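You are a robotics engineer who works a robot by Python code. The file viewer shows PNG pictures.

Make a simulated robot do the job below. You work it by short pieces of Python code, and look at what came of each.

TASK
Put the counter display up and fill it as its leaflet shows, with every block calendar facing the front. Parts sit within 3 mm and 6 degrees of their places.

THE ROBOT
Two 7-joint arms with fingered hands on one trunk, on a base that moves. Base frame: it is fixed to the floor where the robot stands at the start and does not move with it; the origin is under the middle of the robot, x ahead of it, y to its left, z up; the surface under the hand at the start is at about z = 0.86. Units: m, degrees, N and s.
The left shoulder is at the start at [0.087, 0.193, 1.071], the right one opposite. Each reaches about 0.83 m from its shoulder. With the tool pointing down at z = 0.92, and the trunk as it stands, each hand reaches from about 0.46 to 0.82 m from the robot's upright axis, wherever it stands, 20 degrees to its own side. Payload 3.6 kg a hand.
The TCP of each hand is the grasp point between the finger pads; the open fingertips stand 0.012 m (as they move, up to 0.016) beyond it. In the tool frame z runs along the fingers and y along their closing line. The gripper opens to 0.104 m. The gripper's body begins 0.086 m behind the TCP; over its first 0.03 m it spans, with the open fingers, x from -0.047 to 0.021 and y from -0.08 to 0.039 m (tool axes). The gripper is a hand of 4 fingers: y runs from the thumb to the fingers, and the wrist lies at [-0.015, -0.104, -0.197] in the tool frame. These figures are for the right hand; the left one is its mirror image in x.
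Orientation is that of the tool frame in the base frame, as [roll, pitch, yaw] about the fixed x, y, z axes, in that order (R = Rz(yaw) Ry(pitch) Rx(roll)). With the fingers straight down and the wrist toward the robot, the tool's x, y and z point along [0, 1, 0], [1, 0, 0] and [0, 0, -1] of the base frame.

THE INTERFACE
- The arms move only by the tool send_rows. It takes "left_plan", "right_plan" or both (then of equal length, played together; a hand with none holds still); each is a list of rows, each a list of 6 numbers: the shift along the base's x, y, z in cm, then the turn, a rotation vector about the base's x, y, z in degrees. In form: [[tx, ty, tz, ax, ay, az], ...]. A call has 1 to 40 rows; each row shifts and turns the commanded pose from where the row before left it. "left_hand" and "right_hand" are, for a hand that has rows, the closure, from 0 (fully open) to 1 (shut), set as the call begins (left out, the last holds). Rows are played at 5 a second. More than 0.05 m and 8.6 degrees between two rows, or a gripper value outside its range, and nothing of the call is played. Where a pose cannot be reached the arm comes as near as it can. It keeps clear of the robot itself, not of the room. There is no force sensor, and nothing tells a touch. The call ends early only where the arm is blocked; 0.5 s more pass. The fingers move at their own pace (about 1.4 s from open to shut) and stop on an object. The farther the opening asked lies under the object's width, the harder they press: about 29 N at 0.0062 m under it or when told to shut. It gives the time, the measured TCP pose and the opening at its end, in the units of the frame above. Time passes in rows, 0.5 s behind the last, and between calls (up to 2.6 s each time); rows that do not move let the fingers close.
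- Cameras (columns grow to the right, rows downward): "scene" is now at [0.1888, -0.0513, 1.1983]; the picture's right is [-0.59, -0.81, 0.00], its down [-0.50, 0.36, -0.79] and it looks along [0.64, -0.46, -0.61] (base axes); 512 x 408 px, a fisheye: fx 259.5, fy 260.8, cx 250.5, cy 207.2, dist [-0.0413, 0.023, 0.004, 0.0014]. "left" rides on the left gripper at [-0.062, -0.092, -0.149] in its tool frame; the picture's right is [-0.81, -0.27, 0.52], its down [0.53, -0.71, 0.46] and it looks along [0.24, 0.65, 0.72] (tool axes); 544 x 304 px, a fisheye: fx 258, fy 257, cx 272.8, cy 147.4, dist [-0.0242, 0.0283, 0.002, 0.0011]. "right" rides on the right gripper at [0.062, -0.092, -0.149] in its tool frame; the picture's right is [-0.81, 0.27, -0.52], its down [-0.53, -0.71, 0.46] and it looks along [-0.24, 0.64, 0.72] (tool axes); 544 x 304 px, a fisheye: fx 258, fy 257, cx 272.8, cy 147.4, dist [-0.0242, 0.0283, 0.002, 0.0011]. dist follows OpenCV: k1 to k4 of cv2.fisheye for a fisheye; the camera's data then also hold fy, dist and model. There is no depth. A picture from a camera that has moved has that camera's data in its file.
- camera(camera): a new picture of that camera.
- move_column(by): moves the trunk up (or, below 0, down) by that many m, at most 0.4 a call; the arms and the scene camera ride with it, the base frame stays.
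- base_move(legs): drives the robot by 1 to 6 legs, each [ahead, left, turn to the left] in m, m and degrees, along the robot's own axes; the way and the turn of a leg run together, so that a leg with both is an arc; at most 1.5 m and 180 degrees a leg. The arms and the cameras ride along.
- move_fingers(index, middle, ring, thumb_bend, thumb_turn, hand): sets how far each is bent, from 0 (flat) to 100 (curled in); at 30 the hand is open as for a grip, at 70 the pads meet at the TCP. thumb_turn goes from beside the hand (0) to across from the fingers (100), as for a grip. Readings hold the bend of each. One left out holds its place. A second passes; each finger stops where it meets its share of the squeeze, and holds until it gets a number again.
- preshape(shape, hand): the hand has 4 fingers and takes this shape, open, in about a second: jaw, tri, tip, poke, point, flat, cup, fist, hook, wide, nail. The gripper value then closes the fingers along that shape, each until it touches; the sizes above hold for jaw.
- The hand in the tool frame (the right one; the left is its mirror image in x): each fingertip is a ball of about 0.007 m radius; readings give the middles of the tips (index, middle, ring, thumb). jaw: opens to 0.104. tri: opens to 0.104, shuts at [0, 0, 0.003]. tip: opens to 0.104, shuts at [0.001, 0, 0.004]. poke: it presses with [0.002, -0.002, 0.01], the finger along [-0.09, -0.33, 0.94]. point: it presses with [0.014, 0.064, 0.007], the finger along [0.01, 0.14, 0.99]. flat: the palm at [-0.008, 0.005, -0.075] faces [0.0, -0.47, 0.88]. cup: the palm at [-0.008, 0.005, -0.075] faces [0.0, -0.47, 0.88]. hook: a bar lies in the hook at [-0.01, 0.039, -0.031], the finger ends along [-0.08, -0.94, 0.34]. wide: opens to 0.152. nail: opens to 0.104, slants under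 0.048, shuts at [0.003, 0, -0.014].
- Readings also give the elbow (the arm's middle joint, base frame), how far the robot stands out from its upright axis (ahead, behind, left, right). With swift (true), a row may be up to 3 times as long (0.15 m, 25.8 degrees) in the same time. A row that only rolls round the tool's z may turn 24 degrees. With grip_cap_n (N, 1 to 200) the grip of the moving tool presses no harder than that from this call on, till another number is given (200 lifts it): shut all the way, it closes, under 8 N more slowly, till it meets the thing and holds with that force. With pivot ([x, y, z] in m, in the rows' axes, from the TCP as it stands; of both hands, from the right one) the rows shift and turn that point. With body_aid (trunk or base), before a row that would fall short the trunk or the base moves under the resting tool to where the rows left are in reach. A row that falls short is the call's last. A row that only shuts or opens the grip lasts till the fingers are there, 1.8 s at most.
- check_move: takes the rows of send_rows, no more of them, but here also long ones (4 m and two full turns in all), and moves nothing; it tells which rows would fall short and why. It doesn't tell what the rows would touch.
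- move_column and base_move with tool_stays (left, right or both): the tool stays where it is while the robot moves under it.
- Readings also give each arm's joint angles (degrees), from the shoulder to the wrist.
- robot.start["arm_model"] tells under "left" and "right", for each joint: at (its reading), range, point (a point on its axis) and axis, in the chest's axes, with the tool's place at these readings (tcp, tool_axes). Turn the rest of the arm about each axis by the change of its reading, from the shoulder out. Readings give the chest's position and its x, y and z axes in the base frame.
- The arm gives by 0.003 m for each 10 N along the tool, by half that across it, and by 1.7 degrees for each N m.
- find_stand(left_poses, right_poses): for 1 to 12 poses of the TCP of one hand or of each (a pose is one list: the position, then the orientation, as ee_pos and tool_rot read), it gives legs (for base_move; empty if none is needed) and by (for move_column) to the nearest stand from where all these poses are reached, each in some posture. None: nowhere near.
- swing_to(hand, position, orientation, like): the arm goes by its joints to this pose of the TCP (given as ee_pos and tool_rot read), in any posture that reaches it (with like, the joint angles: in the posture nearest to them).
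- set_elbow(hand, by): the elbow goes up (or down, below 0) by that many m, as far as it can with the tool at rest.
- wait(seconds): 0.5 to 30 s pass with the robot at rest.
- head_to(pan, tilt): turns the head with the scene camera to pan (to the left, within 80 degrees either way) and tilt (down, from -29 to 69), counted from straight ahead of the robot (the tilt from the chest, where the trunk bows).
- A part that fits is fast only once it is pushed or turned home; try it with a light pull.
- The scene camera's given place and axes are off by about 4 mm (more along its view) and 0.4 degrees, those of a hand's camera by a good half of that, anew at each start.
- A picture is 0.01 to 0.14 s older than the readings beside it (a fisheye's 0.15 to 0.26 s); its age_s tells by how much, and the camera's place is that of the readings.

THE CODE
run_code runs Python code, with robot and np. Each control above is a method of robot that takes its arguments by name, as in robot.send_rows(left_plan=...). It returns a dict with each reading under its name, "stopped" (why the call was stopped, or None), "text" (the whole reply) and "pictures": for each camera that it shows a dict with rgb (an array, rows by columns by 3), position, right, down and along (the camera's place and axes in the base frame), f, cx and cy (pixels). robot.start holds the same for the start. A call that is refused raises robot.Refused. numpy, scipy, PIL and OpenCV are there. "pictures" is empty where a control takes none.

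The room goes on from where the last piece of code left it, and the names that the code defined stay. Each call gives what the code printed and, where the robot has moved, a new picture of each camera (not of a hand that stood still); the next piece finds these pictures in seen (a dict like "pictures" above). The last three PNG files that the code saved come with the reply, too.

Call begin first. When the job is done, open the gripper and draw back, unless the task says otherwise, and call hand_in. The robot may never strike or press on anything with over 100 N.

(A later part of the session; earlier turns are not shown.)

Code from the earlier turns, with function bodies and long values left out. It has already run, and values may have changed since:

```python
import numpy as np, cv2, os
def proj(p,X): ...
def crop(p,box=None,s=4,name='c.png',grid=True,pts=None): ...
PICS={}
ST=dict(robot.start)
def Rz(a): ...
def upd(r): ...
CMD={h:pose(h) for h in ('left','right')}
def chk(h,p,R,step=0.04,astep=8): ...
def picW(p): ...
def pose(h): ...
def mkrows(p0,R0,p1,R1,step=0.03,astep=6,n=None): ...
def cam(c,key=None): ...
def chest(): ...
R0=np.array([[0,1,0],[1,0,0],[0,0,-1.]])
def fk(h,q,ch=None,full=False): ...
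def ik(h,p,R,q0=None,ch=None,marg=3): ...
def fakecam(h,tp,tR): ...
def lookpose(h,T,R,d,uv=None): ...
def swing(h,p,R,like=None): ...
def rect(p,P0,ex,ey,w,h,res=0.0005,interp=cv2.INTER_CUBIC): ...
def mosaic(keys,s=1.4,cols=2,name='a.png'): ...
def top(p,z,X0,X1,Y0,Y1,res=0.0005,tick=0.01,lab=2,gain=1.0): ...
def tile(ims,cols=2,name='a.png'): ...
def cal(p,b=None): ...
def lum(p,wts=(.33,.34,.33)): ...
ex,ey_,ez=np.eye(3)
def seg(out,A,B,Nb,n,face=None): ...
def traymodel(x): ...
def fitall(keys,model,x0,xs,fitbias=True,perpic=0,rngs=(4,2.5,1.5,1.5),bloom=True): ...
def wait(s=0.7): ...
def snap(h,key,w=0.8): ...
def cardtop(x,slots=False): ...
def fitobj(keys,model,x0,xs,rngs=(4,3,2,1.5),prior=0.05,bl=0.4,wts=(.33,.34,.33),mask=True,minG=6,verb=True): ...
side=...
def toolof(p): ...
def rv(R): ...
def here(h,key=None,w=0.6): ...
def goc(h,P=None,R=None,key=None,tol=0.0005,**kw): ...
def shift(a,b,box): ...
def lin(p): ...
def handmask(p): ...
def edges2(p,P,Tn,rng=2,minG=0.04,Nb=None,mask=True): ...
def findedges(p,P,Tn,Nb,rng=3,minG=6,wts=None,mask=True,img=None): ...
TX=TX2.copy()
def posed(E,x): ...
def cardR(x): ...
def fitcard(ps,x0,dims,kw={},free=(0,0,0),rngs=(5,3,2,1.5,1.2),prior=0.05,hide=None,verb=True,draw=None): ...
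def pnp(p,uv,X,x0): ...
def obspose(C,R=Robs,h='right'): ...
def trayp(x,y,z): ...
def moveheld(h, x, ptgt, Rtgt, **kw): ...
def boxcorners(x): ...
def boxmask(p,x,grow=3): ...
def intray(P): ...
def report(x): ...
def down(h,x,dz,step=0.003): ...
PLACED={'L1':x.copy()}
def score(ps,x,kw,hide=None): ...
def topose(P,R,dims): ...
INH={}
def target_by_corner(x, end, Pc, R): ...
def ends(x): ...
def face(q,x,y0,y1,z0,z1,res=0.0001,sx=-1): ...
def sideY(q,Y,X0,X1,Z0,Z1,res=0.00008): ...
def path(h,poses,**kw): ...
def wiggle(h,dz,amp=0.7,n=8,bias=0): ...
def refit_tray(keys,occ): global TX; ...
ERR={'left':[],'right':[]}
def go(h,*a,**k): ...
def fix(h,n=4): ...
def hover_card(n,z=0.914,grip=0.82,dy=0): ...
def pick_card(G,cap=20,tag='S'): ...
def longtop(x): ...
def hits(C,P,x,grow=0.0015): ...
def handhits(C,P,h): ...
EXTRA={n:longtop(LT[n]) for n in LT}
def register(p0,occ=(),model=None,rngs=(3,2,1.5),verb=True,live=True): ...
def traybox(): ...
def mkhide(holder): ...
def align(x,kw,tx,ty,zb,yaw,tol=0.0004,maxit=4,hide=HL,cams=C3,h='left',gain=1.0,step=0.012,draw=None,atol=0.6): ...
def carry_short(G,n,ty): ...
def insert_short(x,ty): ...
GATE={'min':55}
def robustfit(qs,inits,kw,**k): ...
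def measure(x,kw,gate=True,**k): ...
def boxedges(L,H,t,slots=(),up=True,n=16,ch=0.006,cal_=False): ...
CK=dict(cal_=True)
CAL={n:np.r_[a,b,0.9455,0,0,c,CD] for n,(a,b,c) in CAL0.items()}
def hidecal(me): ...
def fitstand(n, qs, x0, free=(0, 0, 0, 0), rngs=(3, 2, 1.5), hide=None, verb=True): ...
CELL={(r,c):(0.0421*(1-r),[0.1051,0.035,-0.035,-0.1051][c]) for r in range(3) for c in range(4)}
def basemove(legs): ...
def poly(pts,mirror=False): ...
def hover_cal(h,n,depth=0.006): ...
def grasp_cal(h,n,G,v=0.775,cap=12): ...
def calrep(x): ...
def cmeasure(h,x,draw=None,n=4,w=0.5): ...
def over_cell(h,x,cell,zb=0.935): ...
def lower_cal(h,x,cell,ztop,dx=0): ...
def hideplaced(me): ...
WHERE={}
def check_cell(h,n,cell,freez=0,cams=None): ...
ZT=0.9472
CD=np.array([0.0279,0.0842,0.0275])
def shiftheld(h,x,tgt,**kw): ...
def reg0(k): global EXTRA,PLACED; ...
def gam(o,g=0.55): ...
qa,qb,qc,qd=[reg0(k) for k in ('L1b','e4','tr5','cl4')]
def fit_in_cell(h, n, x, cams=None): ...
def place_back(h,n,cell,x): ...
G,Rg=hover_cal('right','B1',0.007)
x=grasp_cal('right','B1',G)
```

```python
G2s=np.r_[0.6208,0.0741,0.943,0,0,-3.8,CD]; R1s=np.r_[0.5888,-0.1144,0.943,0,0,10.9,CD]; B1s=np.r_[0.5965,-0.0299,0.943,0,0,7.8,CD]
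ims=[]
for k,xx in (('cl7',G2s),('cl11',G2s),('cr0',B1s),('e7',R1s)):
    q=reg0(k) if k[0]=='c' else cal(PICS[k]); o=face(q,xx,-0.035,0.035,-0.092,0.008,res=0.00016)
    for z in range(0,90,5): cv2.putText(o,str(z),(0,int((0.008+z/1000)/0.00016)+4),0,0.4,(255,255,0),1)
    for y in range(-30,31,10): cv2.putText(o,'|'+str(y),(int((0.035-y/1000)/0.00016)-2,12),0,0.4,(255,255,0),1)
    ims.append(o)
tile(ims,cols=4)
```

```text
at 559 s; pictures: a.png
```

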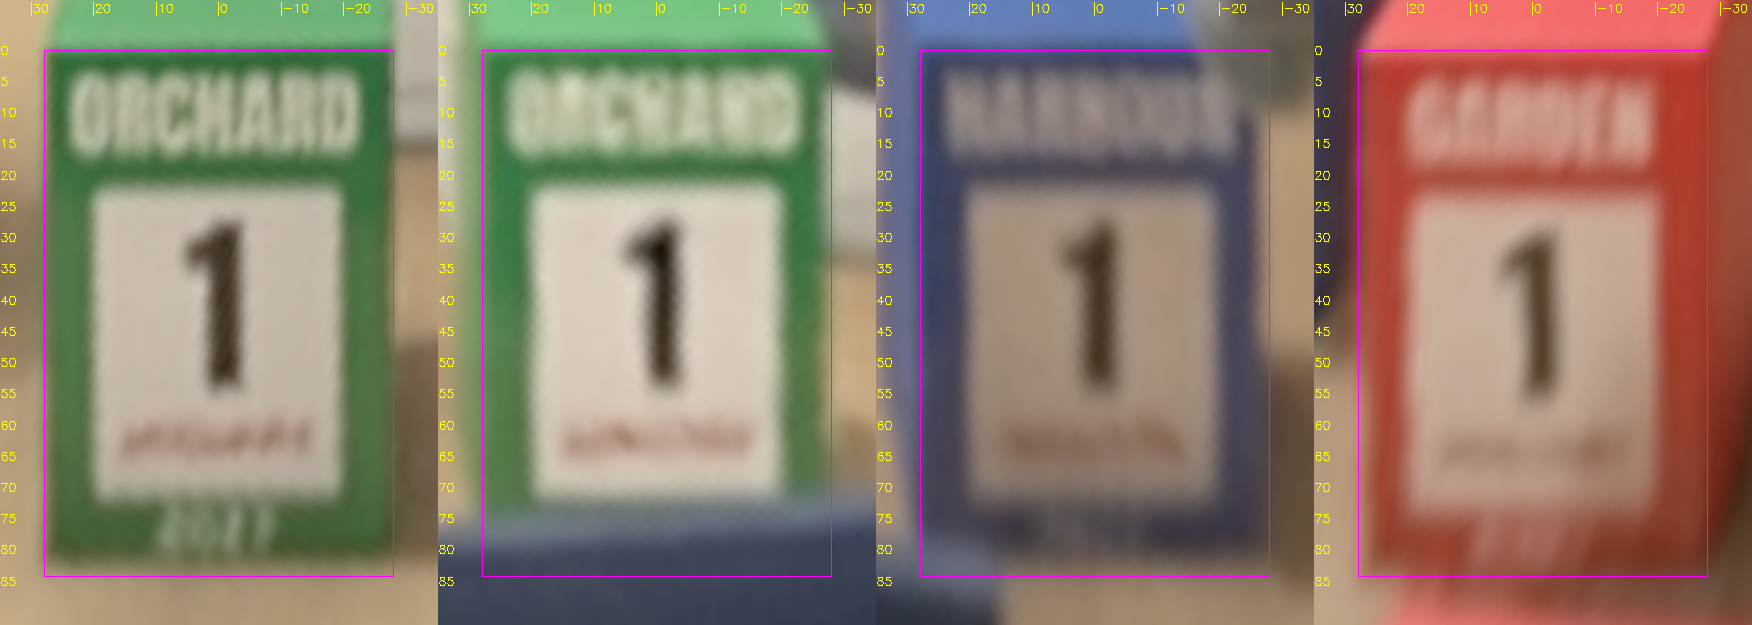

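```python
ps=[snap(c,'n_'+c,0) for c in ('right','left','scene')]
import cv2
from PIL import Image
for p,n in zip(ps,'abc'):
    im=cv2.resize(p['rgb'],None,fx=2.5,fy=2.5,interpolation=cv2.INTER_CUBIC)
    Image.fromarray(im).save(n+'.png')
```

```text
at 559 s; pictures: a.png, b.png, c.png
```

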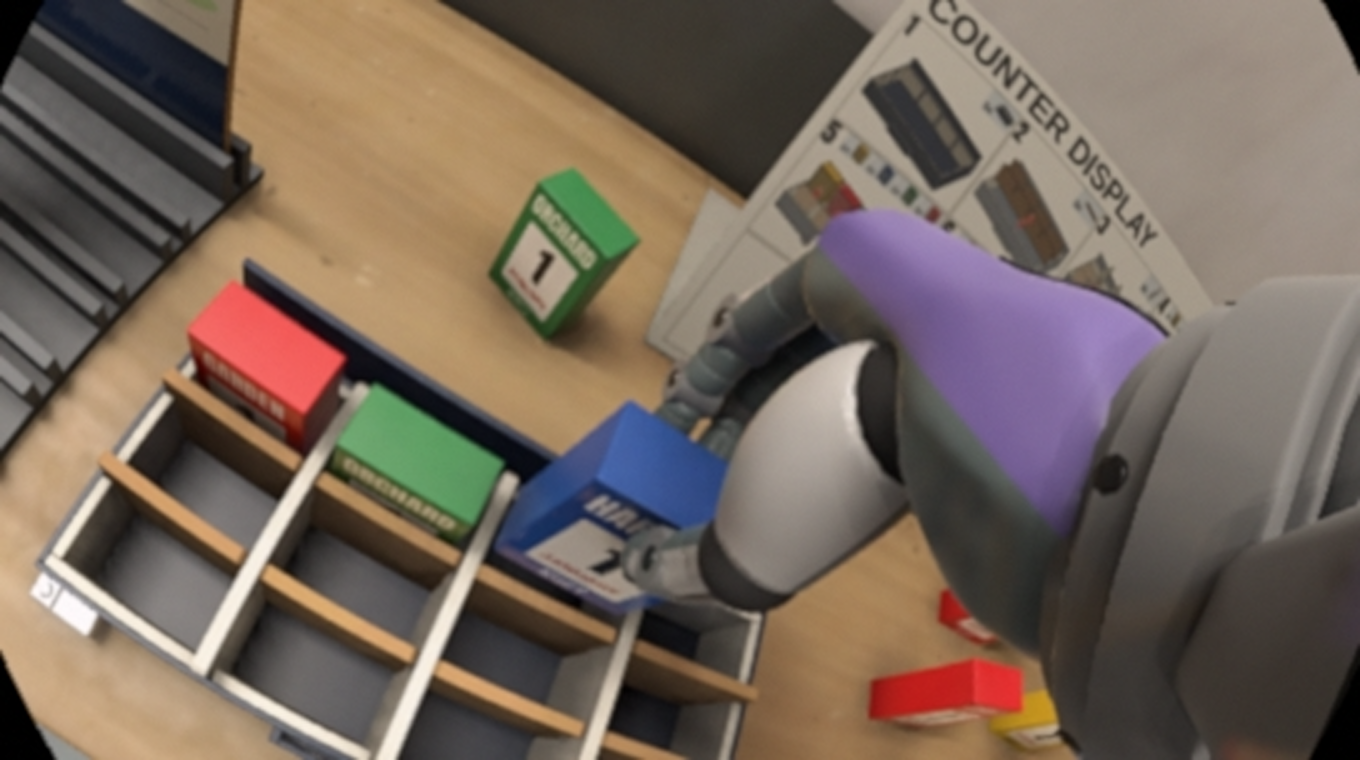

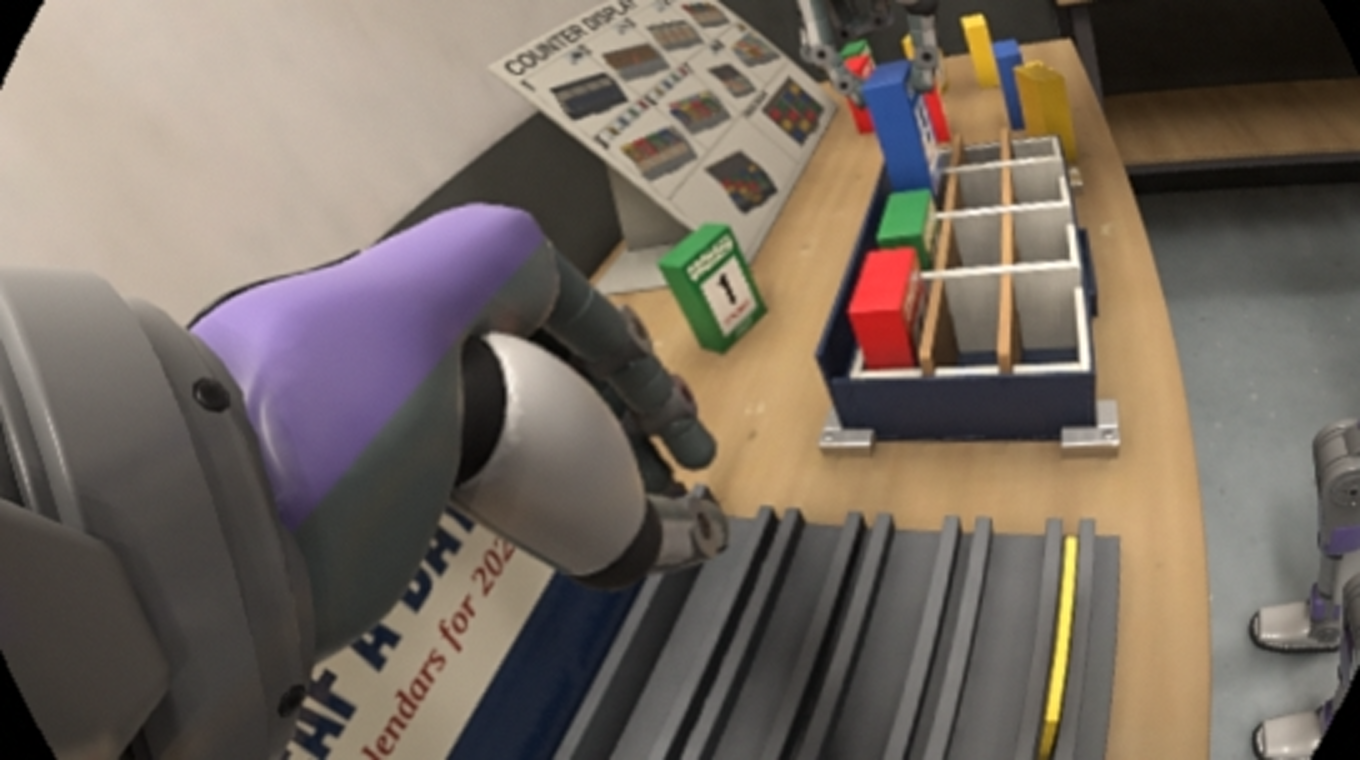

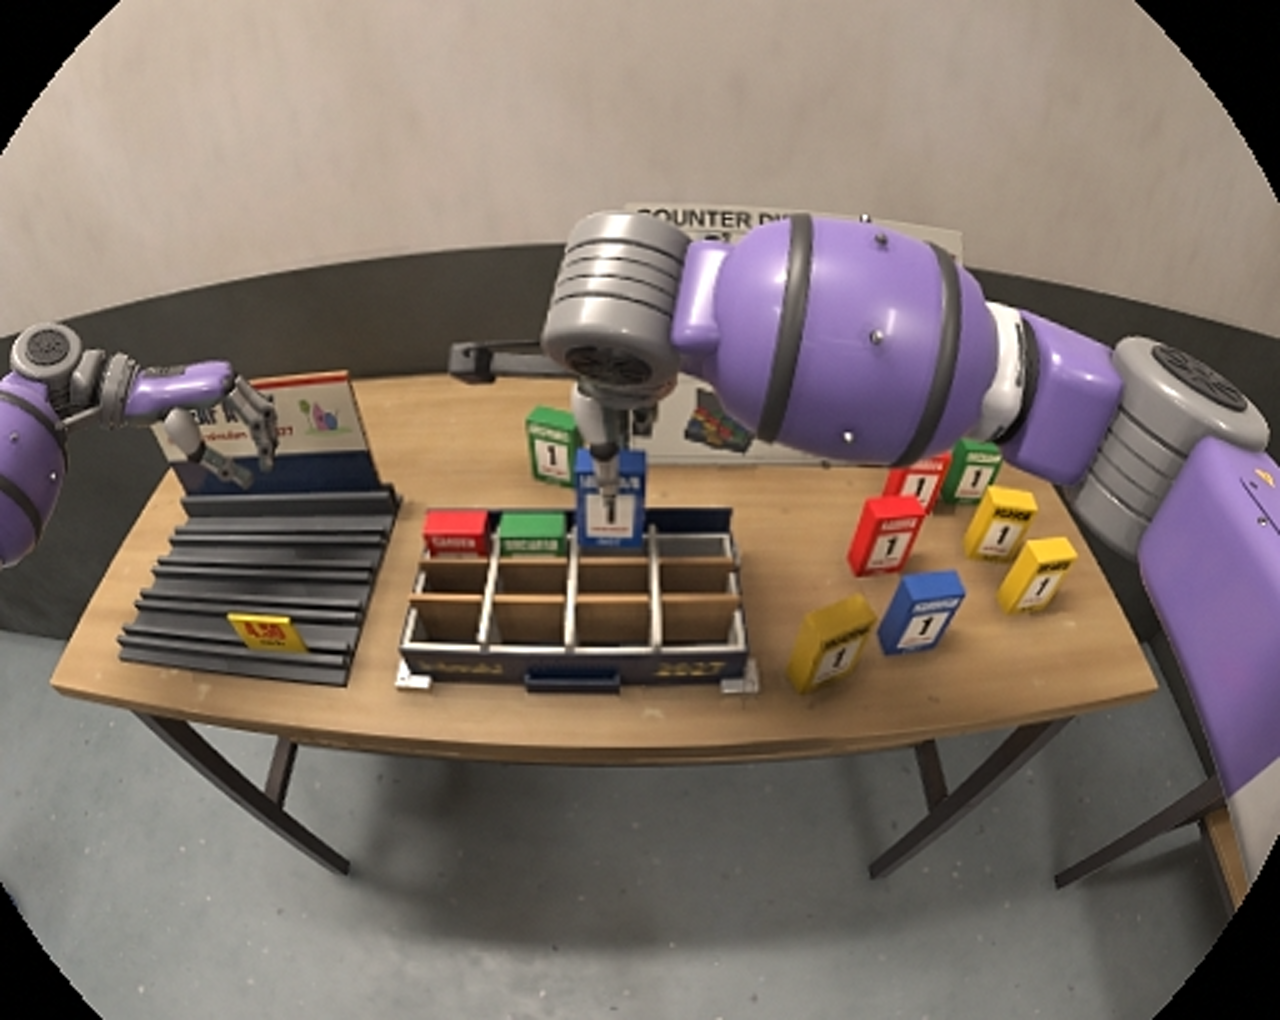

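```python
_be_old=boxedges
LAB=[0.0195,-0.0220,-0.0715]
def boxedges(L,H,t,slots=(),up=True,n=16,ch=0.006,cal_=False):
    E=_be_old(L,H,t,slots,up,n,ch,cal_)
    if not cal_: return E
    out=[]
    def sg(A,B,f1,f2,n):
        A=np.array(A,float);B=np.array(B,float); T=(B-A)/np.linalg.norm(B-A)
        for s in (np.arange(n)+1)/(n+1): out.append(np.r_[A+(B-A)*s,T,0,0,0,f1,f2])
    w,z0,z1=LAB
    for z in (z0,z1): sg([-t/2,-w,z],[-t/2,w,z],-ex,-ex,6)
    for s in (-1,1): sg([-t/2,s*w,z0],[-t/2,s*w,z1],-ex,-ex,7)
    return np.vstack([E,out])
x=np.r_[trayp(0.0421,-0.035,1.018),0,0,TX[2],CD]
GATE['min']=30
x=cmeasure('right',x,draw='a.png',n=8)
print(x, calrep(x))
```

```text
[r 183 0.11 1.1] [l 226 0.20 2.2] [s 253 0.27 0.1] 56/0.18 54/0.46 41/0.34 sd [0.17 0.09 0.26] [0.1  0.11 0.2 ]
score 95 bottom [ 40.1 -59.8 932. ] [ 40.2  -4.  934.1] top [  41.6  -63.  1016.1] [  41.7   -7.2 1018.2] ang [ 2.14  1.01 -0.11] dims [27.9 84.2 27.5]
[0.4952 0.1013 1.0172 2.1424 1.0103 0.5002 0.0279 0.0842 0.0275] [ 0.0402 -0.0319  0.933 ]
at 559 s; pictures: scene, a.png
```

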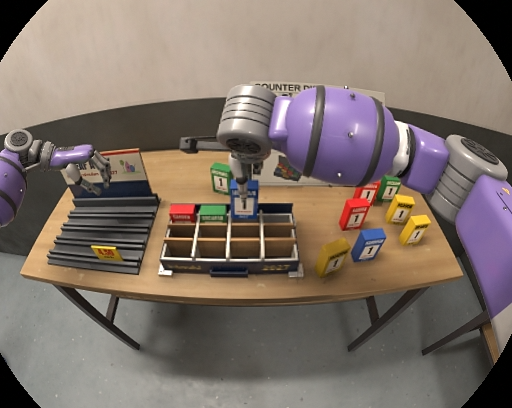

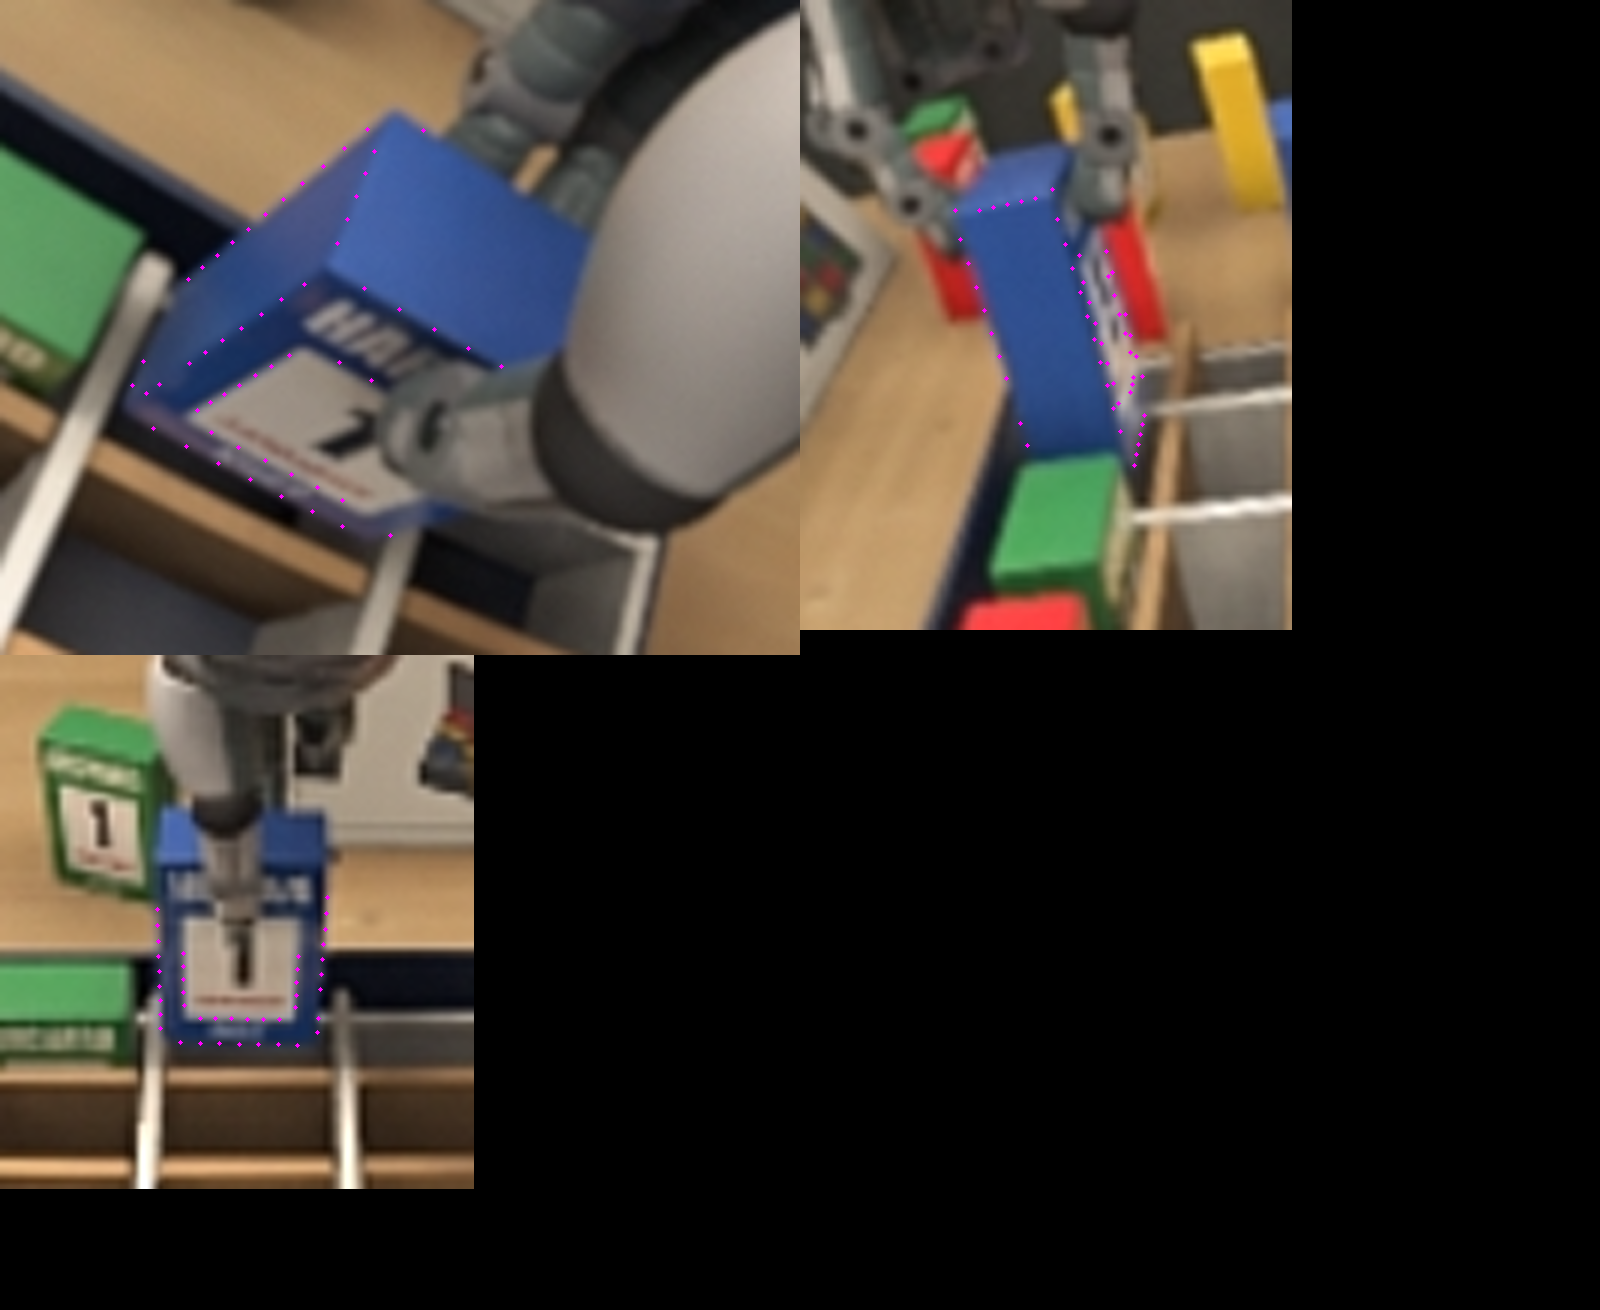

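```python
h='right'; cell=(0,2); tx,ty=CELL[cell]; GATE['min']=55
x=moveheld(h,x,trayp(tx,ty,0.932+x[7]),Rz(TX[2]),step=0.006,astep=2,quiet=True); x=cmeasure(h,x)
x=moveheld(h,x,trayp(tx,ty,0.927+x[7]),Rz(TX[2]),step=0.006,astep=2,quiet=True); x=cmeasure(h,x,draw='a.png')
print(calrep(x)-[tx,ty,0])
```

```text
[r 183 0.11 0.8] [l 224 0.18 2.3] [s 253 0.26 0.1] 58/0.26 52/0.54 39/0.42 sd [0.21 0.1  0.3 ] [0.09 0.12 0.22]
score 89 bottom [ 42.5 -62.7 932.7] [ 42.8  -6.9 933.2] top [  42.6  -63.5 1016.9] [  42.8   -7.7 1017.4] ang [ 0.54  0.05 -0.28] dims [27.9 84.2 27.5]
[r 178 0.12 0.9] [l 224 0.18 2.1] [s 250 0.25 0.2] 58/0.22 52/0.66 35/0.24 sd [0.2  0.11 0.31] [0.09 0.11 0.2 ]
score 88 bottom [ 41.7 -62.1 926.6] [ 42.1  -6.3 927.1] top [  41.8  -62.9 1010.8] [  42.2   -7.1 1011.3] ang [ 0.53  0.06 -0.39] dims [27.9 84.2 27.5]
[-0.0002  0.0008  0.9269]
at 561 s; pictures: scene, right, a.png
```

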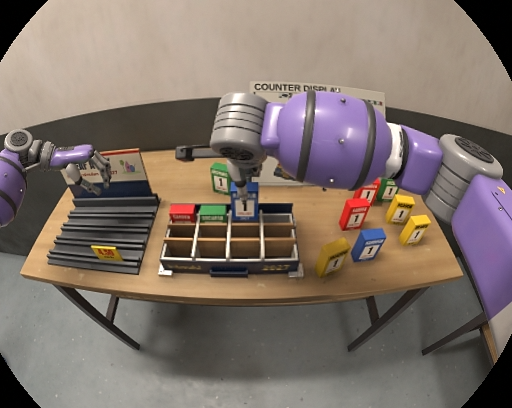

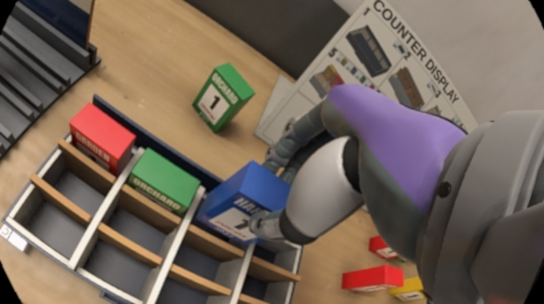

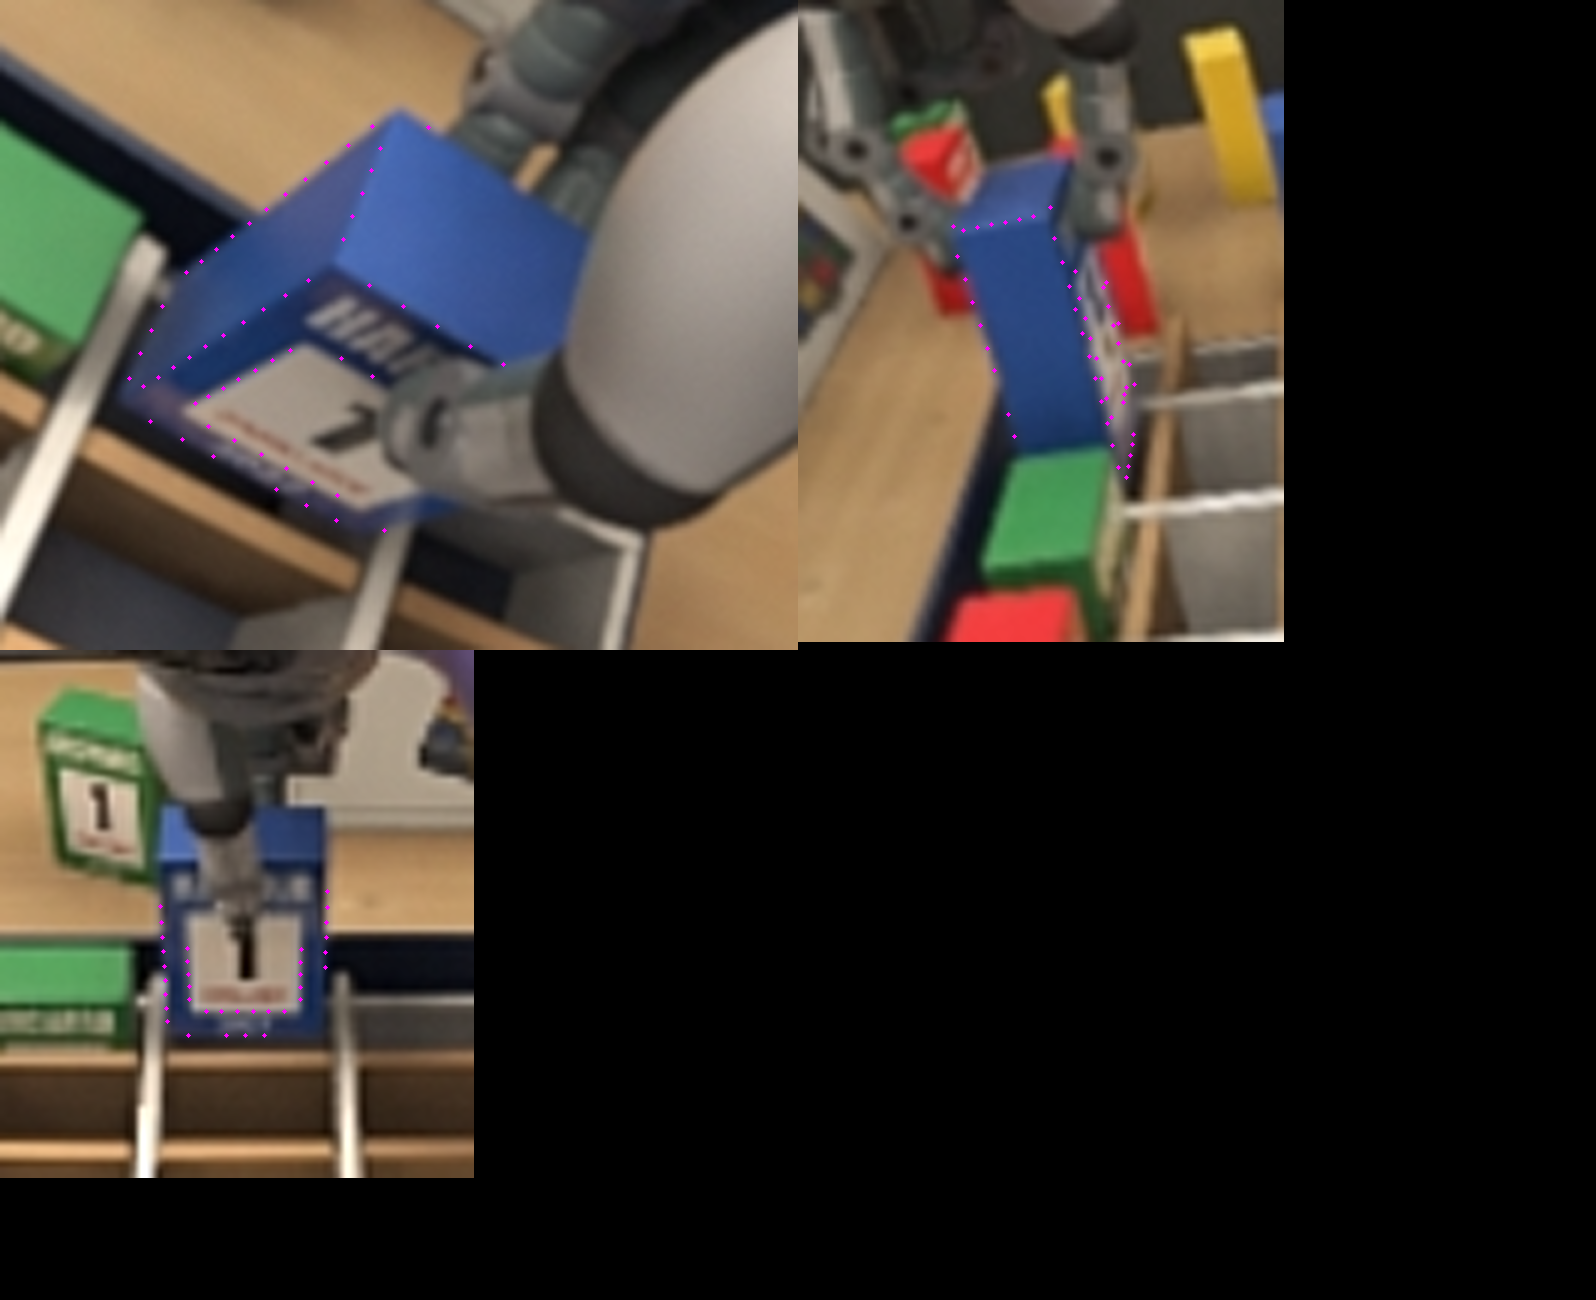

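```python
def setdown(h,n,cell,x):
    tx,ty=CELL[cell]
    b=calrep(x); assert np.abs(b[:2]-[tx,ty]).max()<0.0025,b
    m=intray(x[:3]+cardR(x)@[0,0,-x[7]*0.7])[0]; d=Rz(TX[2])@np.r_[np.array([tx,ty])-m[:2],0]
    x=shiftheld(h,x,x[:3]+d+[0,0,-0.005],step=0.005)
    x=shiftheld(h,x,np.r_[x[:2],0.965],step=0.012)
    x=shiftheld(h,x,np.r_[x[:2],ZT+0.003],step=0.005)
    v=fit_in_cell(h,n,x); print('pre',np.round((intray(v[:3])[0]-[tx,ty,ZT])*1000,1),'expected',np.round((intray(x[:3])[0]-[tx,ty,ZT])*1000,1))
    d=np.clip(x[:3]-v[:3],-0.002,0.002); go(h,CMD[h][0]+d*[0.8,0.8,1]+[0,0,-0.003],step=0.002,quiet=True)
    v=fit_in_cell(h,n,v); print('at release',np.round((intray(v[:3])[0]-[tx,ty,ZT])*1000,1))
    go(h,grip=0.68,extra=3,quiet=True); INH.clear()
    go(h,CMD[h][0]+[0,0,0.025],step=0.008,quiet=True); go(h,CMD[h][0]+[0,-0.04 if h=='right' else 0.04,0.04],Rz(TX[2])@R0,quiet=True)
    return check_cell(h,n,cell,freez=1)
v=setdown('right','B1',(0,2),x)
```

```text
Traceback (most recent call last):
  File "code111", line 15, in <module>
    v=setdown('right','B1',(0,2),x)
  File "code111", line 9, in setdown
    v=fit_in_cell(h,n,x); print('pre',np.round((intray(v[:3])[0]-[tx,ty,ZT])*1000,1),'expected',np.round((intray(x[:3])[0]-[tx,ty,ZT])*1000,1))
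  File "code104", line 4, in fit_in_cell
    o='left' if h=='right' else 'right'; wait(0.4)
                                         ~~~~^^^^^
  File "code19", line 3, in wait
    def wait(s=0.7): return upd(robot.wait(seconds=s))
                                ~~~~~~~~~~^^^^^^^^^^^
Refused: 0.4 is not a number from 0.5 to 30
at 564 s; pictures: scene, right
```

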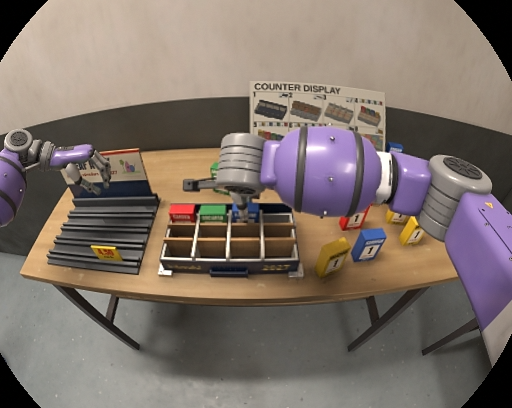

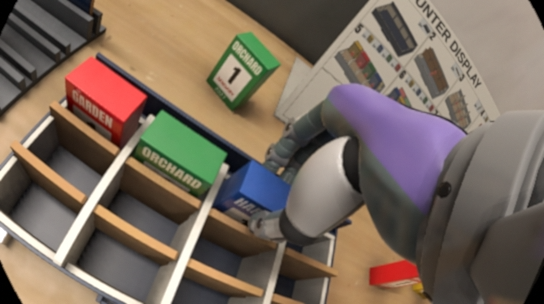

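```python
def wait(s=0.7): return upd(robot.wait(seconds=max(0.5,s)))
n='B1'; tx,ty=CELL[(0,2)]
x=np.r_[trayp(tx,ty-0.0002,ZT+0.003),0,0,TX[2],CD]
def drawbox(qs,x,name='a.png',kw=None,hide=None,pad=25):
    E=boxedges(*x[6:],**(kw or CK)); P,(T,N,F1,F2),R=posed(E,x); ims=[]
    for p in qs:
        v=p['position']-P; v/=np.linalg.norm(v,axis=1)[:,None]
        vis=((np.sum(v*F1,1)>0.05)|(np.sum(v*F2,1)>0.05))
        if hide: vis&=~hide(p,P)
        u=proj(p,P); lo=np.maximum(u.min(0)-pad,0); hi=np.minimum(u.max(0)+pad,p['rgb'].shape[1::-1]); s_=min(7,780/(hi-lo).max())
        lo=lo.astype(int); o=crop(p,(*lo,*hi),s=s_,name=None,grid=False)
        for a in proj(p,P[vis]): cv2.circle(o,tuple(int(round(v)) for v in (a-lo+.5)*s_-.5),2,(255,0,255),-1)
        ims.append(o)
    tile(ims,cols=2,name=name)
def fit_in_cell(h,n,x,cams=None,draw=None):
    o='left' if h=='right' else 'right'; wait(0.5)
    qs=[register(snap(c,'k_'+c,0),[x],verb=False) for c in (cams or (h,o))]
    x0=x.copy(); x0[3:5]=0
    v=fitstand(n,qs,x0,free=(1,0,0,0),rngs=(3,2,1.5),hide=hideplaced(n),verb=False)
    if draw: drawbox(qs,v,draw,hide=hideplaced(n))
    return v
v=fit_in_cell('right',n,x,draw='a.png'); print('pre',np.round((intray(v[:3])[0]-[tx,ty,ZT])*1000,1),v[5]-TX[2])
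```

```text
pre [-0.2 -1.2  3.5] -0.17172688887462412
at 565 s; pictures: scene, a.png
```

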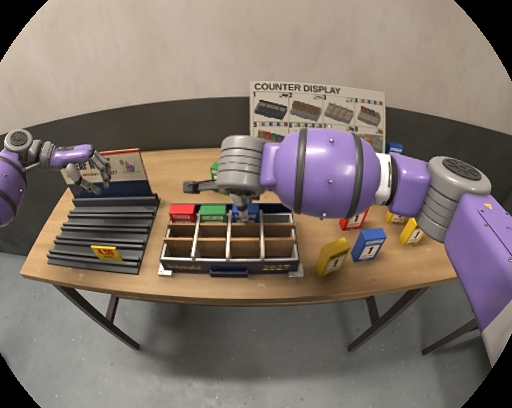

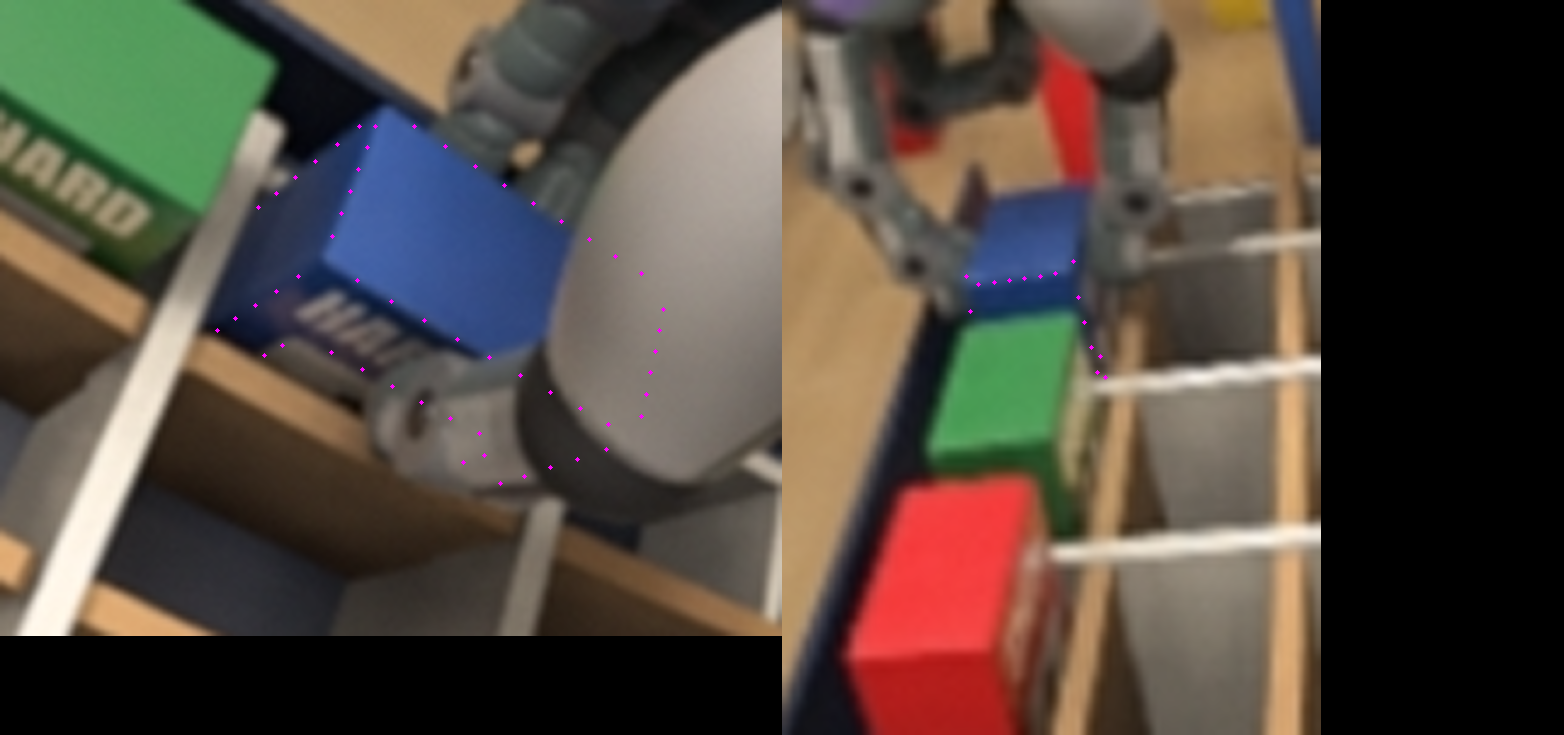

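```python
h='right'; cell=(0,2)
go(h,CMD[h][0]+[0.0001,0.0007,-0.0035],step=0.002,quiet=True)
v=fit_in_cell(h,n,v); print('at release',np.round((intray(v[:3])[0]-[tx,ty,ZT])*1000,1))
go(h,grip=0.68,extra=3,quiet=True); INH.clear()
go(h,CMD[h][0]+[0,0,0.025],step=0.008,quiet=True); go(h,CMD[h][0]+[0,-0.04,0.04],Rz(TX[2])@R0,quiet=True)
v=check_cell(h,n,cell,freez=1)
for k in ['R1','G2']: check_cell(h,k,WHERE[k],freez=1)
drawbox([register(PICS['k_'+c],verb=False) for c in ('right','left')],v,hide=hideplaced('B1'))
```

```text
at release [ 0.2 -0.2  0.1]
B1 80 res 0.29 [496.2 102.3 947.1] yaw -0.1 [27.9 84.2 27.5]
B1 in (0, 2) off mm [0.6 0.9] yaw -0.7
R1 103 res 0.31 [495.2 242.5 947.4] yaw -0.2 [27.9 84.2 27.5]
R1 in (0, 0) off mm [1.1 1. ] yaw -0.8
G2 78 res 0.36 [493.1 172.2 947.6] yaw 0.2 [27.9 84.2 27.5]
G2 in (0, 1) off mm [-1.8  0.9] yaw -0.4
at 571 s; pictures: scene, right, a.png
```

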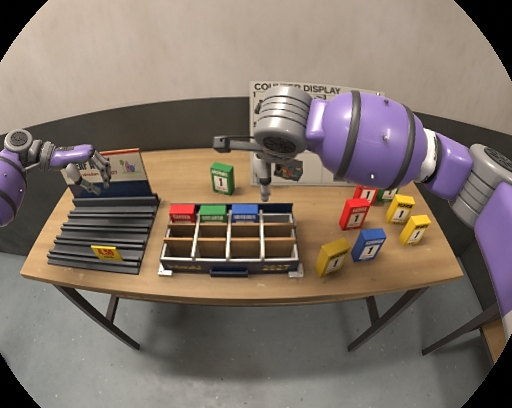

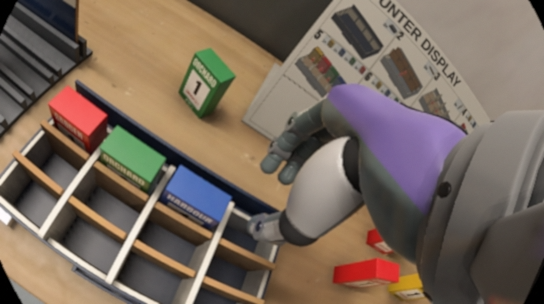

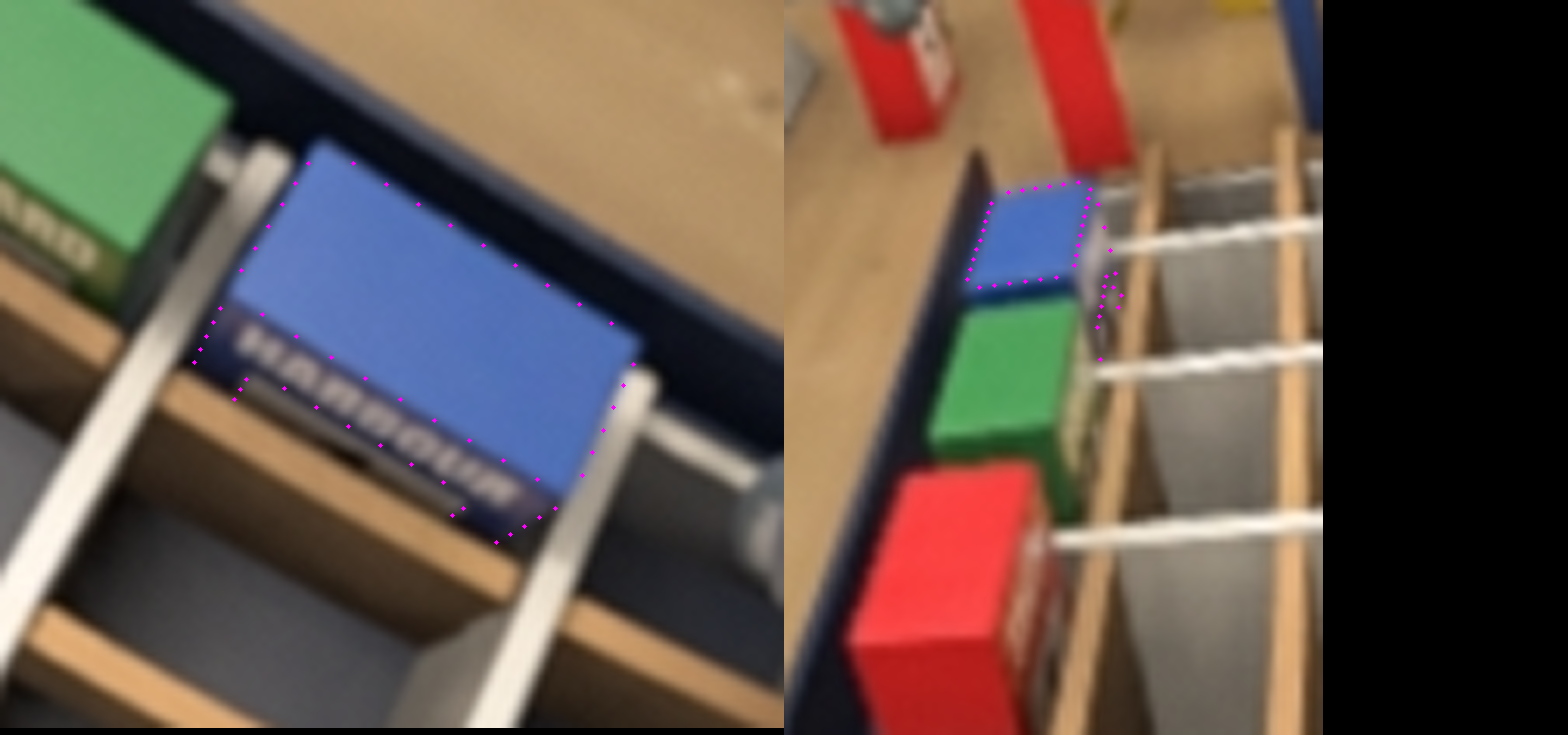

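```python
h='right'; n='G2'; cell=WHERE[n]; tx,ty=CELL[cell]
c=PLACED[n]; Rg=Rz(c[5])@R0; G=np.array([c[0],c[1],ZT-0.005])
print(chk(h,G+[0,0,0.05],Rg)[:100])
go(h,G+[0,0,0.05],Rg,grip=0.6,cap=200,quiet=True); go(h,G+[0,0,0.035],quiet=True);go(h,G+[0,0,0.025],quiet=True); fix(h,3)
go(h,G+[0,0,0.022],Rg,quiet=True)
p=snap(h,'pre',0.5); q=cal(p); v=fitstand(n,[q],c,rngs=(3,2,1.5),hide=hideplaced(n)); tp=toolof(p)[0]
print('rel',np.round((v[:2]-tp[:2])*1000,1),'cmd',np.round((CMD[h][0]-tp)*1000,1))
print(ST[h+'_fingertips'])
```

```text
every row is in reach
right fingertips at the last pose, as now bent (base frame): [[0.495, -0.238, 
fix right [ 0.8 -1.1  1.1] [-0.    0.4  -0.02]
G2 24 res 0.25 [493.1 171.9 947.6] yaw 1.5 [27.9 84.2 27.5]
rel [ 0.5 -0.7] cmd [ 0.5 -0.5  0.2]
[[0.009, 0.0282, 0.0039], [-0.008, 0.0279, 0.0035], [-0.0251, -0.0073, -0.0566], [-0.0002, -0.0293, 0.003]]
at 574 s; pictures: scene, right
```

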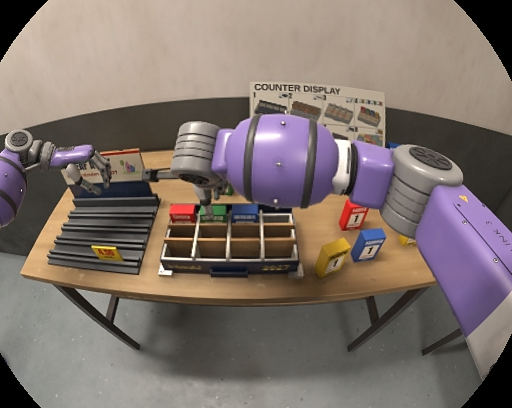

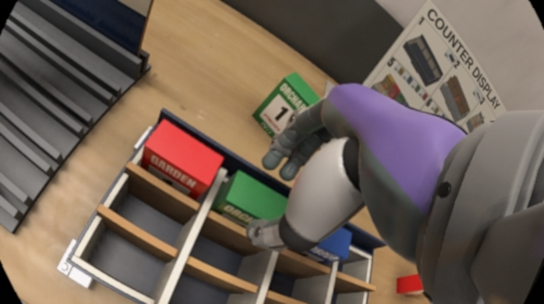

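```python
G=np.array([c[0],c[1],ZT-0.002])
go(h,G,Rg,step=0.008,quiet=True); go(h,grip=0.775,cap=12,extra=4,quiet=True); print(ST[h+'_gripper_width'],ST[h+'_fingertips'])
go(h,G+[0,0,0.009],step=0.004,quiet=True)
x=c.copy(); x[2]=ZT+0.009
v=fit_in_cell(h,n,x,draw='a.png'); print('held',np.round((intray(v[:3])[0]-[tx,ty,ZT])*1000,1),v[5]-TX[2], 'tcp rel',np.round((pose(h)[0]-v[:3])*1000,1))
q=register(PICS['k_left'],[v],verb=False)
Image.fromarray(gam(side(q,v[1],0.45,0.55,0.92,0.99,res=0.0001),0.7)).save('b.png')
```

```text
0.0239 [[0.0092, 0.0189, 0.0049], [-0.0078, 0.0192, 0.0031], [-0.0246, -0.0048, -0.0637], [0.0007, -0.0184, 0.0032]]
held [-1.5 -0.7  9.1] 1.0353669999590986 tcp rel [ 0.2  2.3 -2.2]
at 579 s; pictures: scene, right, a.png, b.png
```

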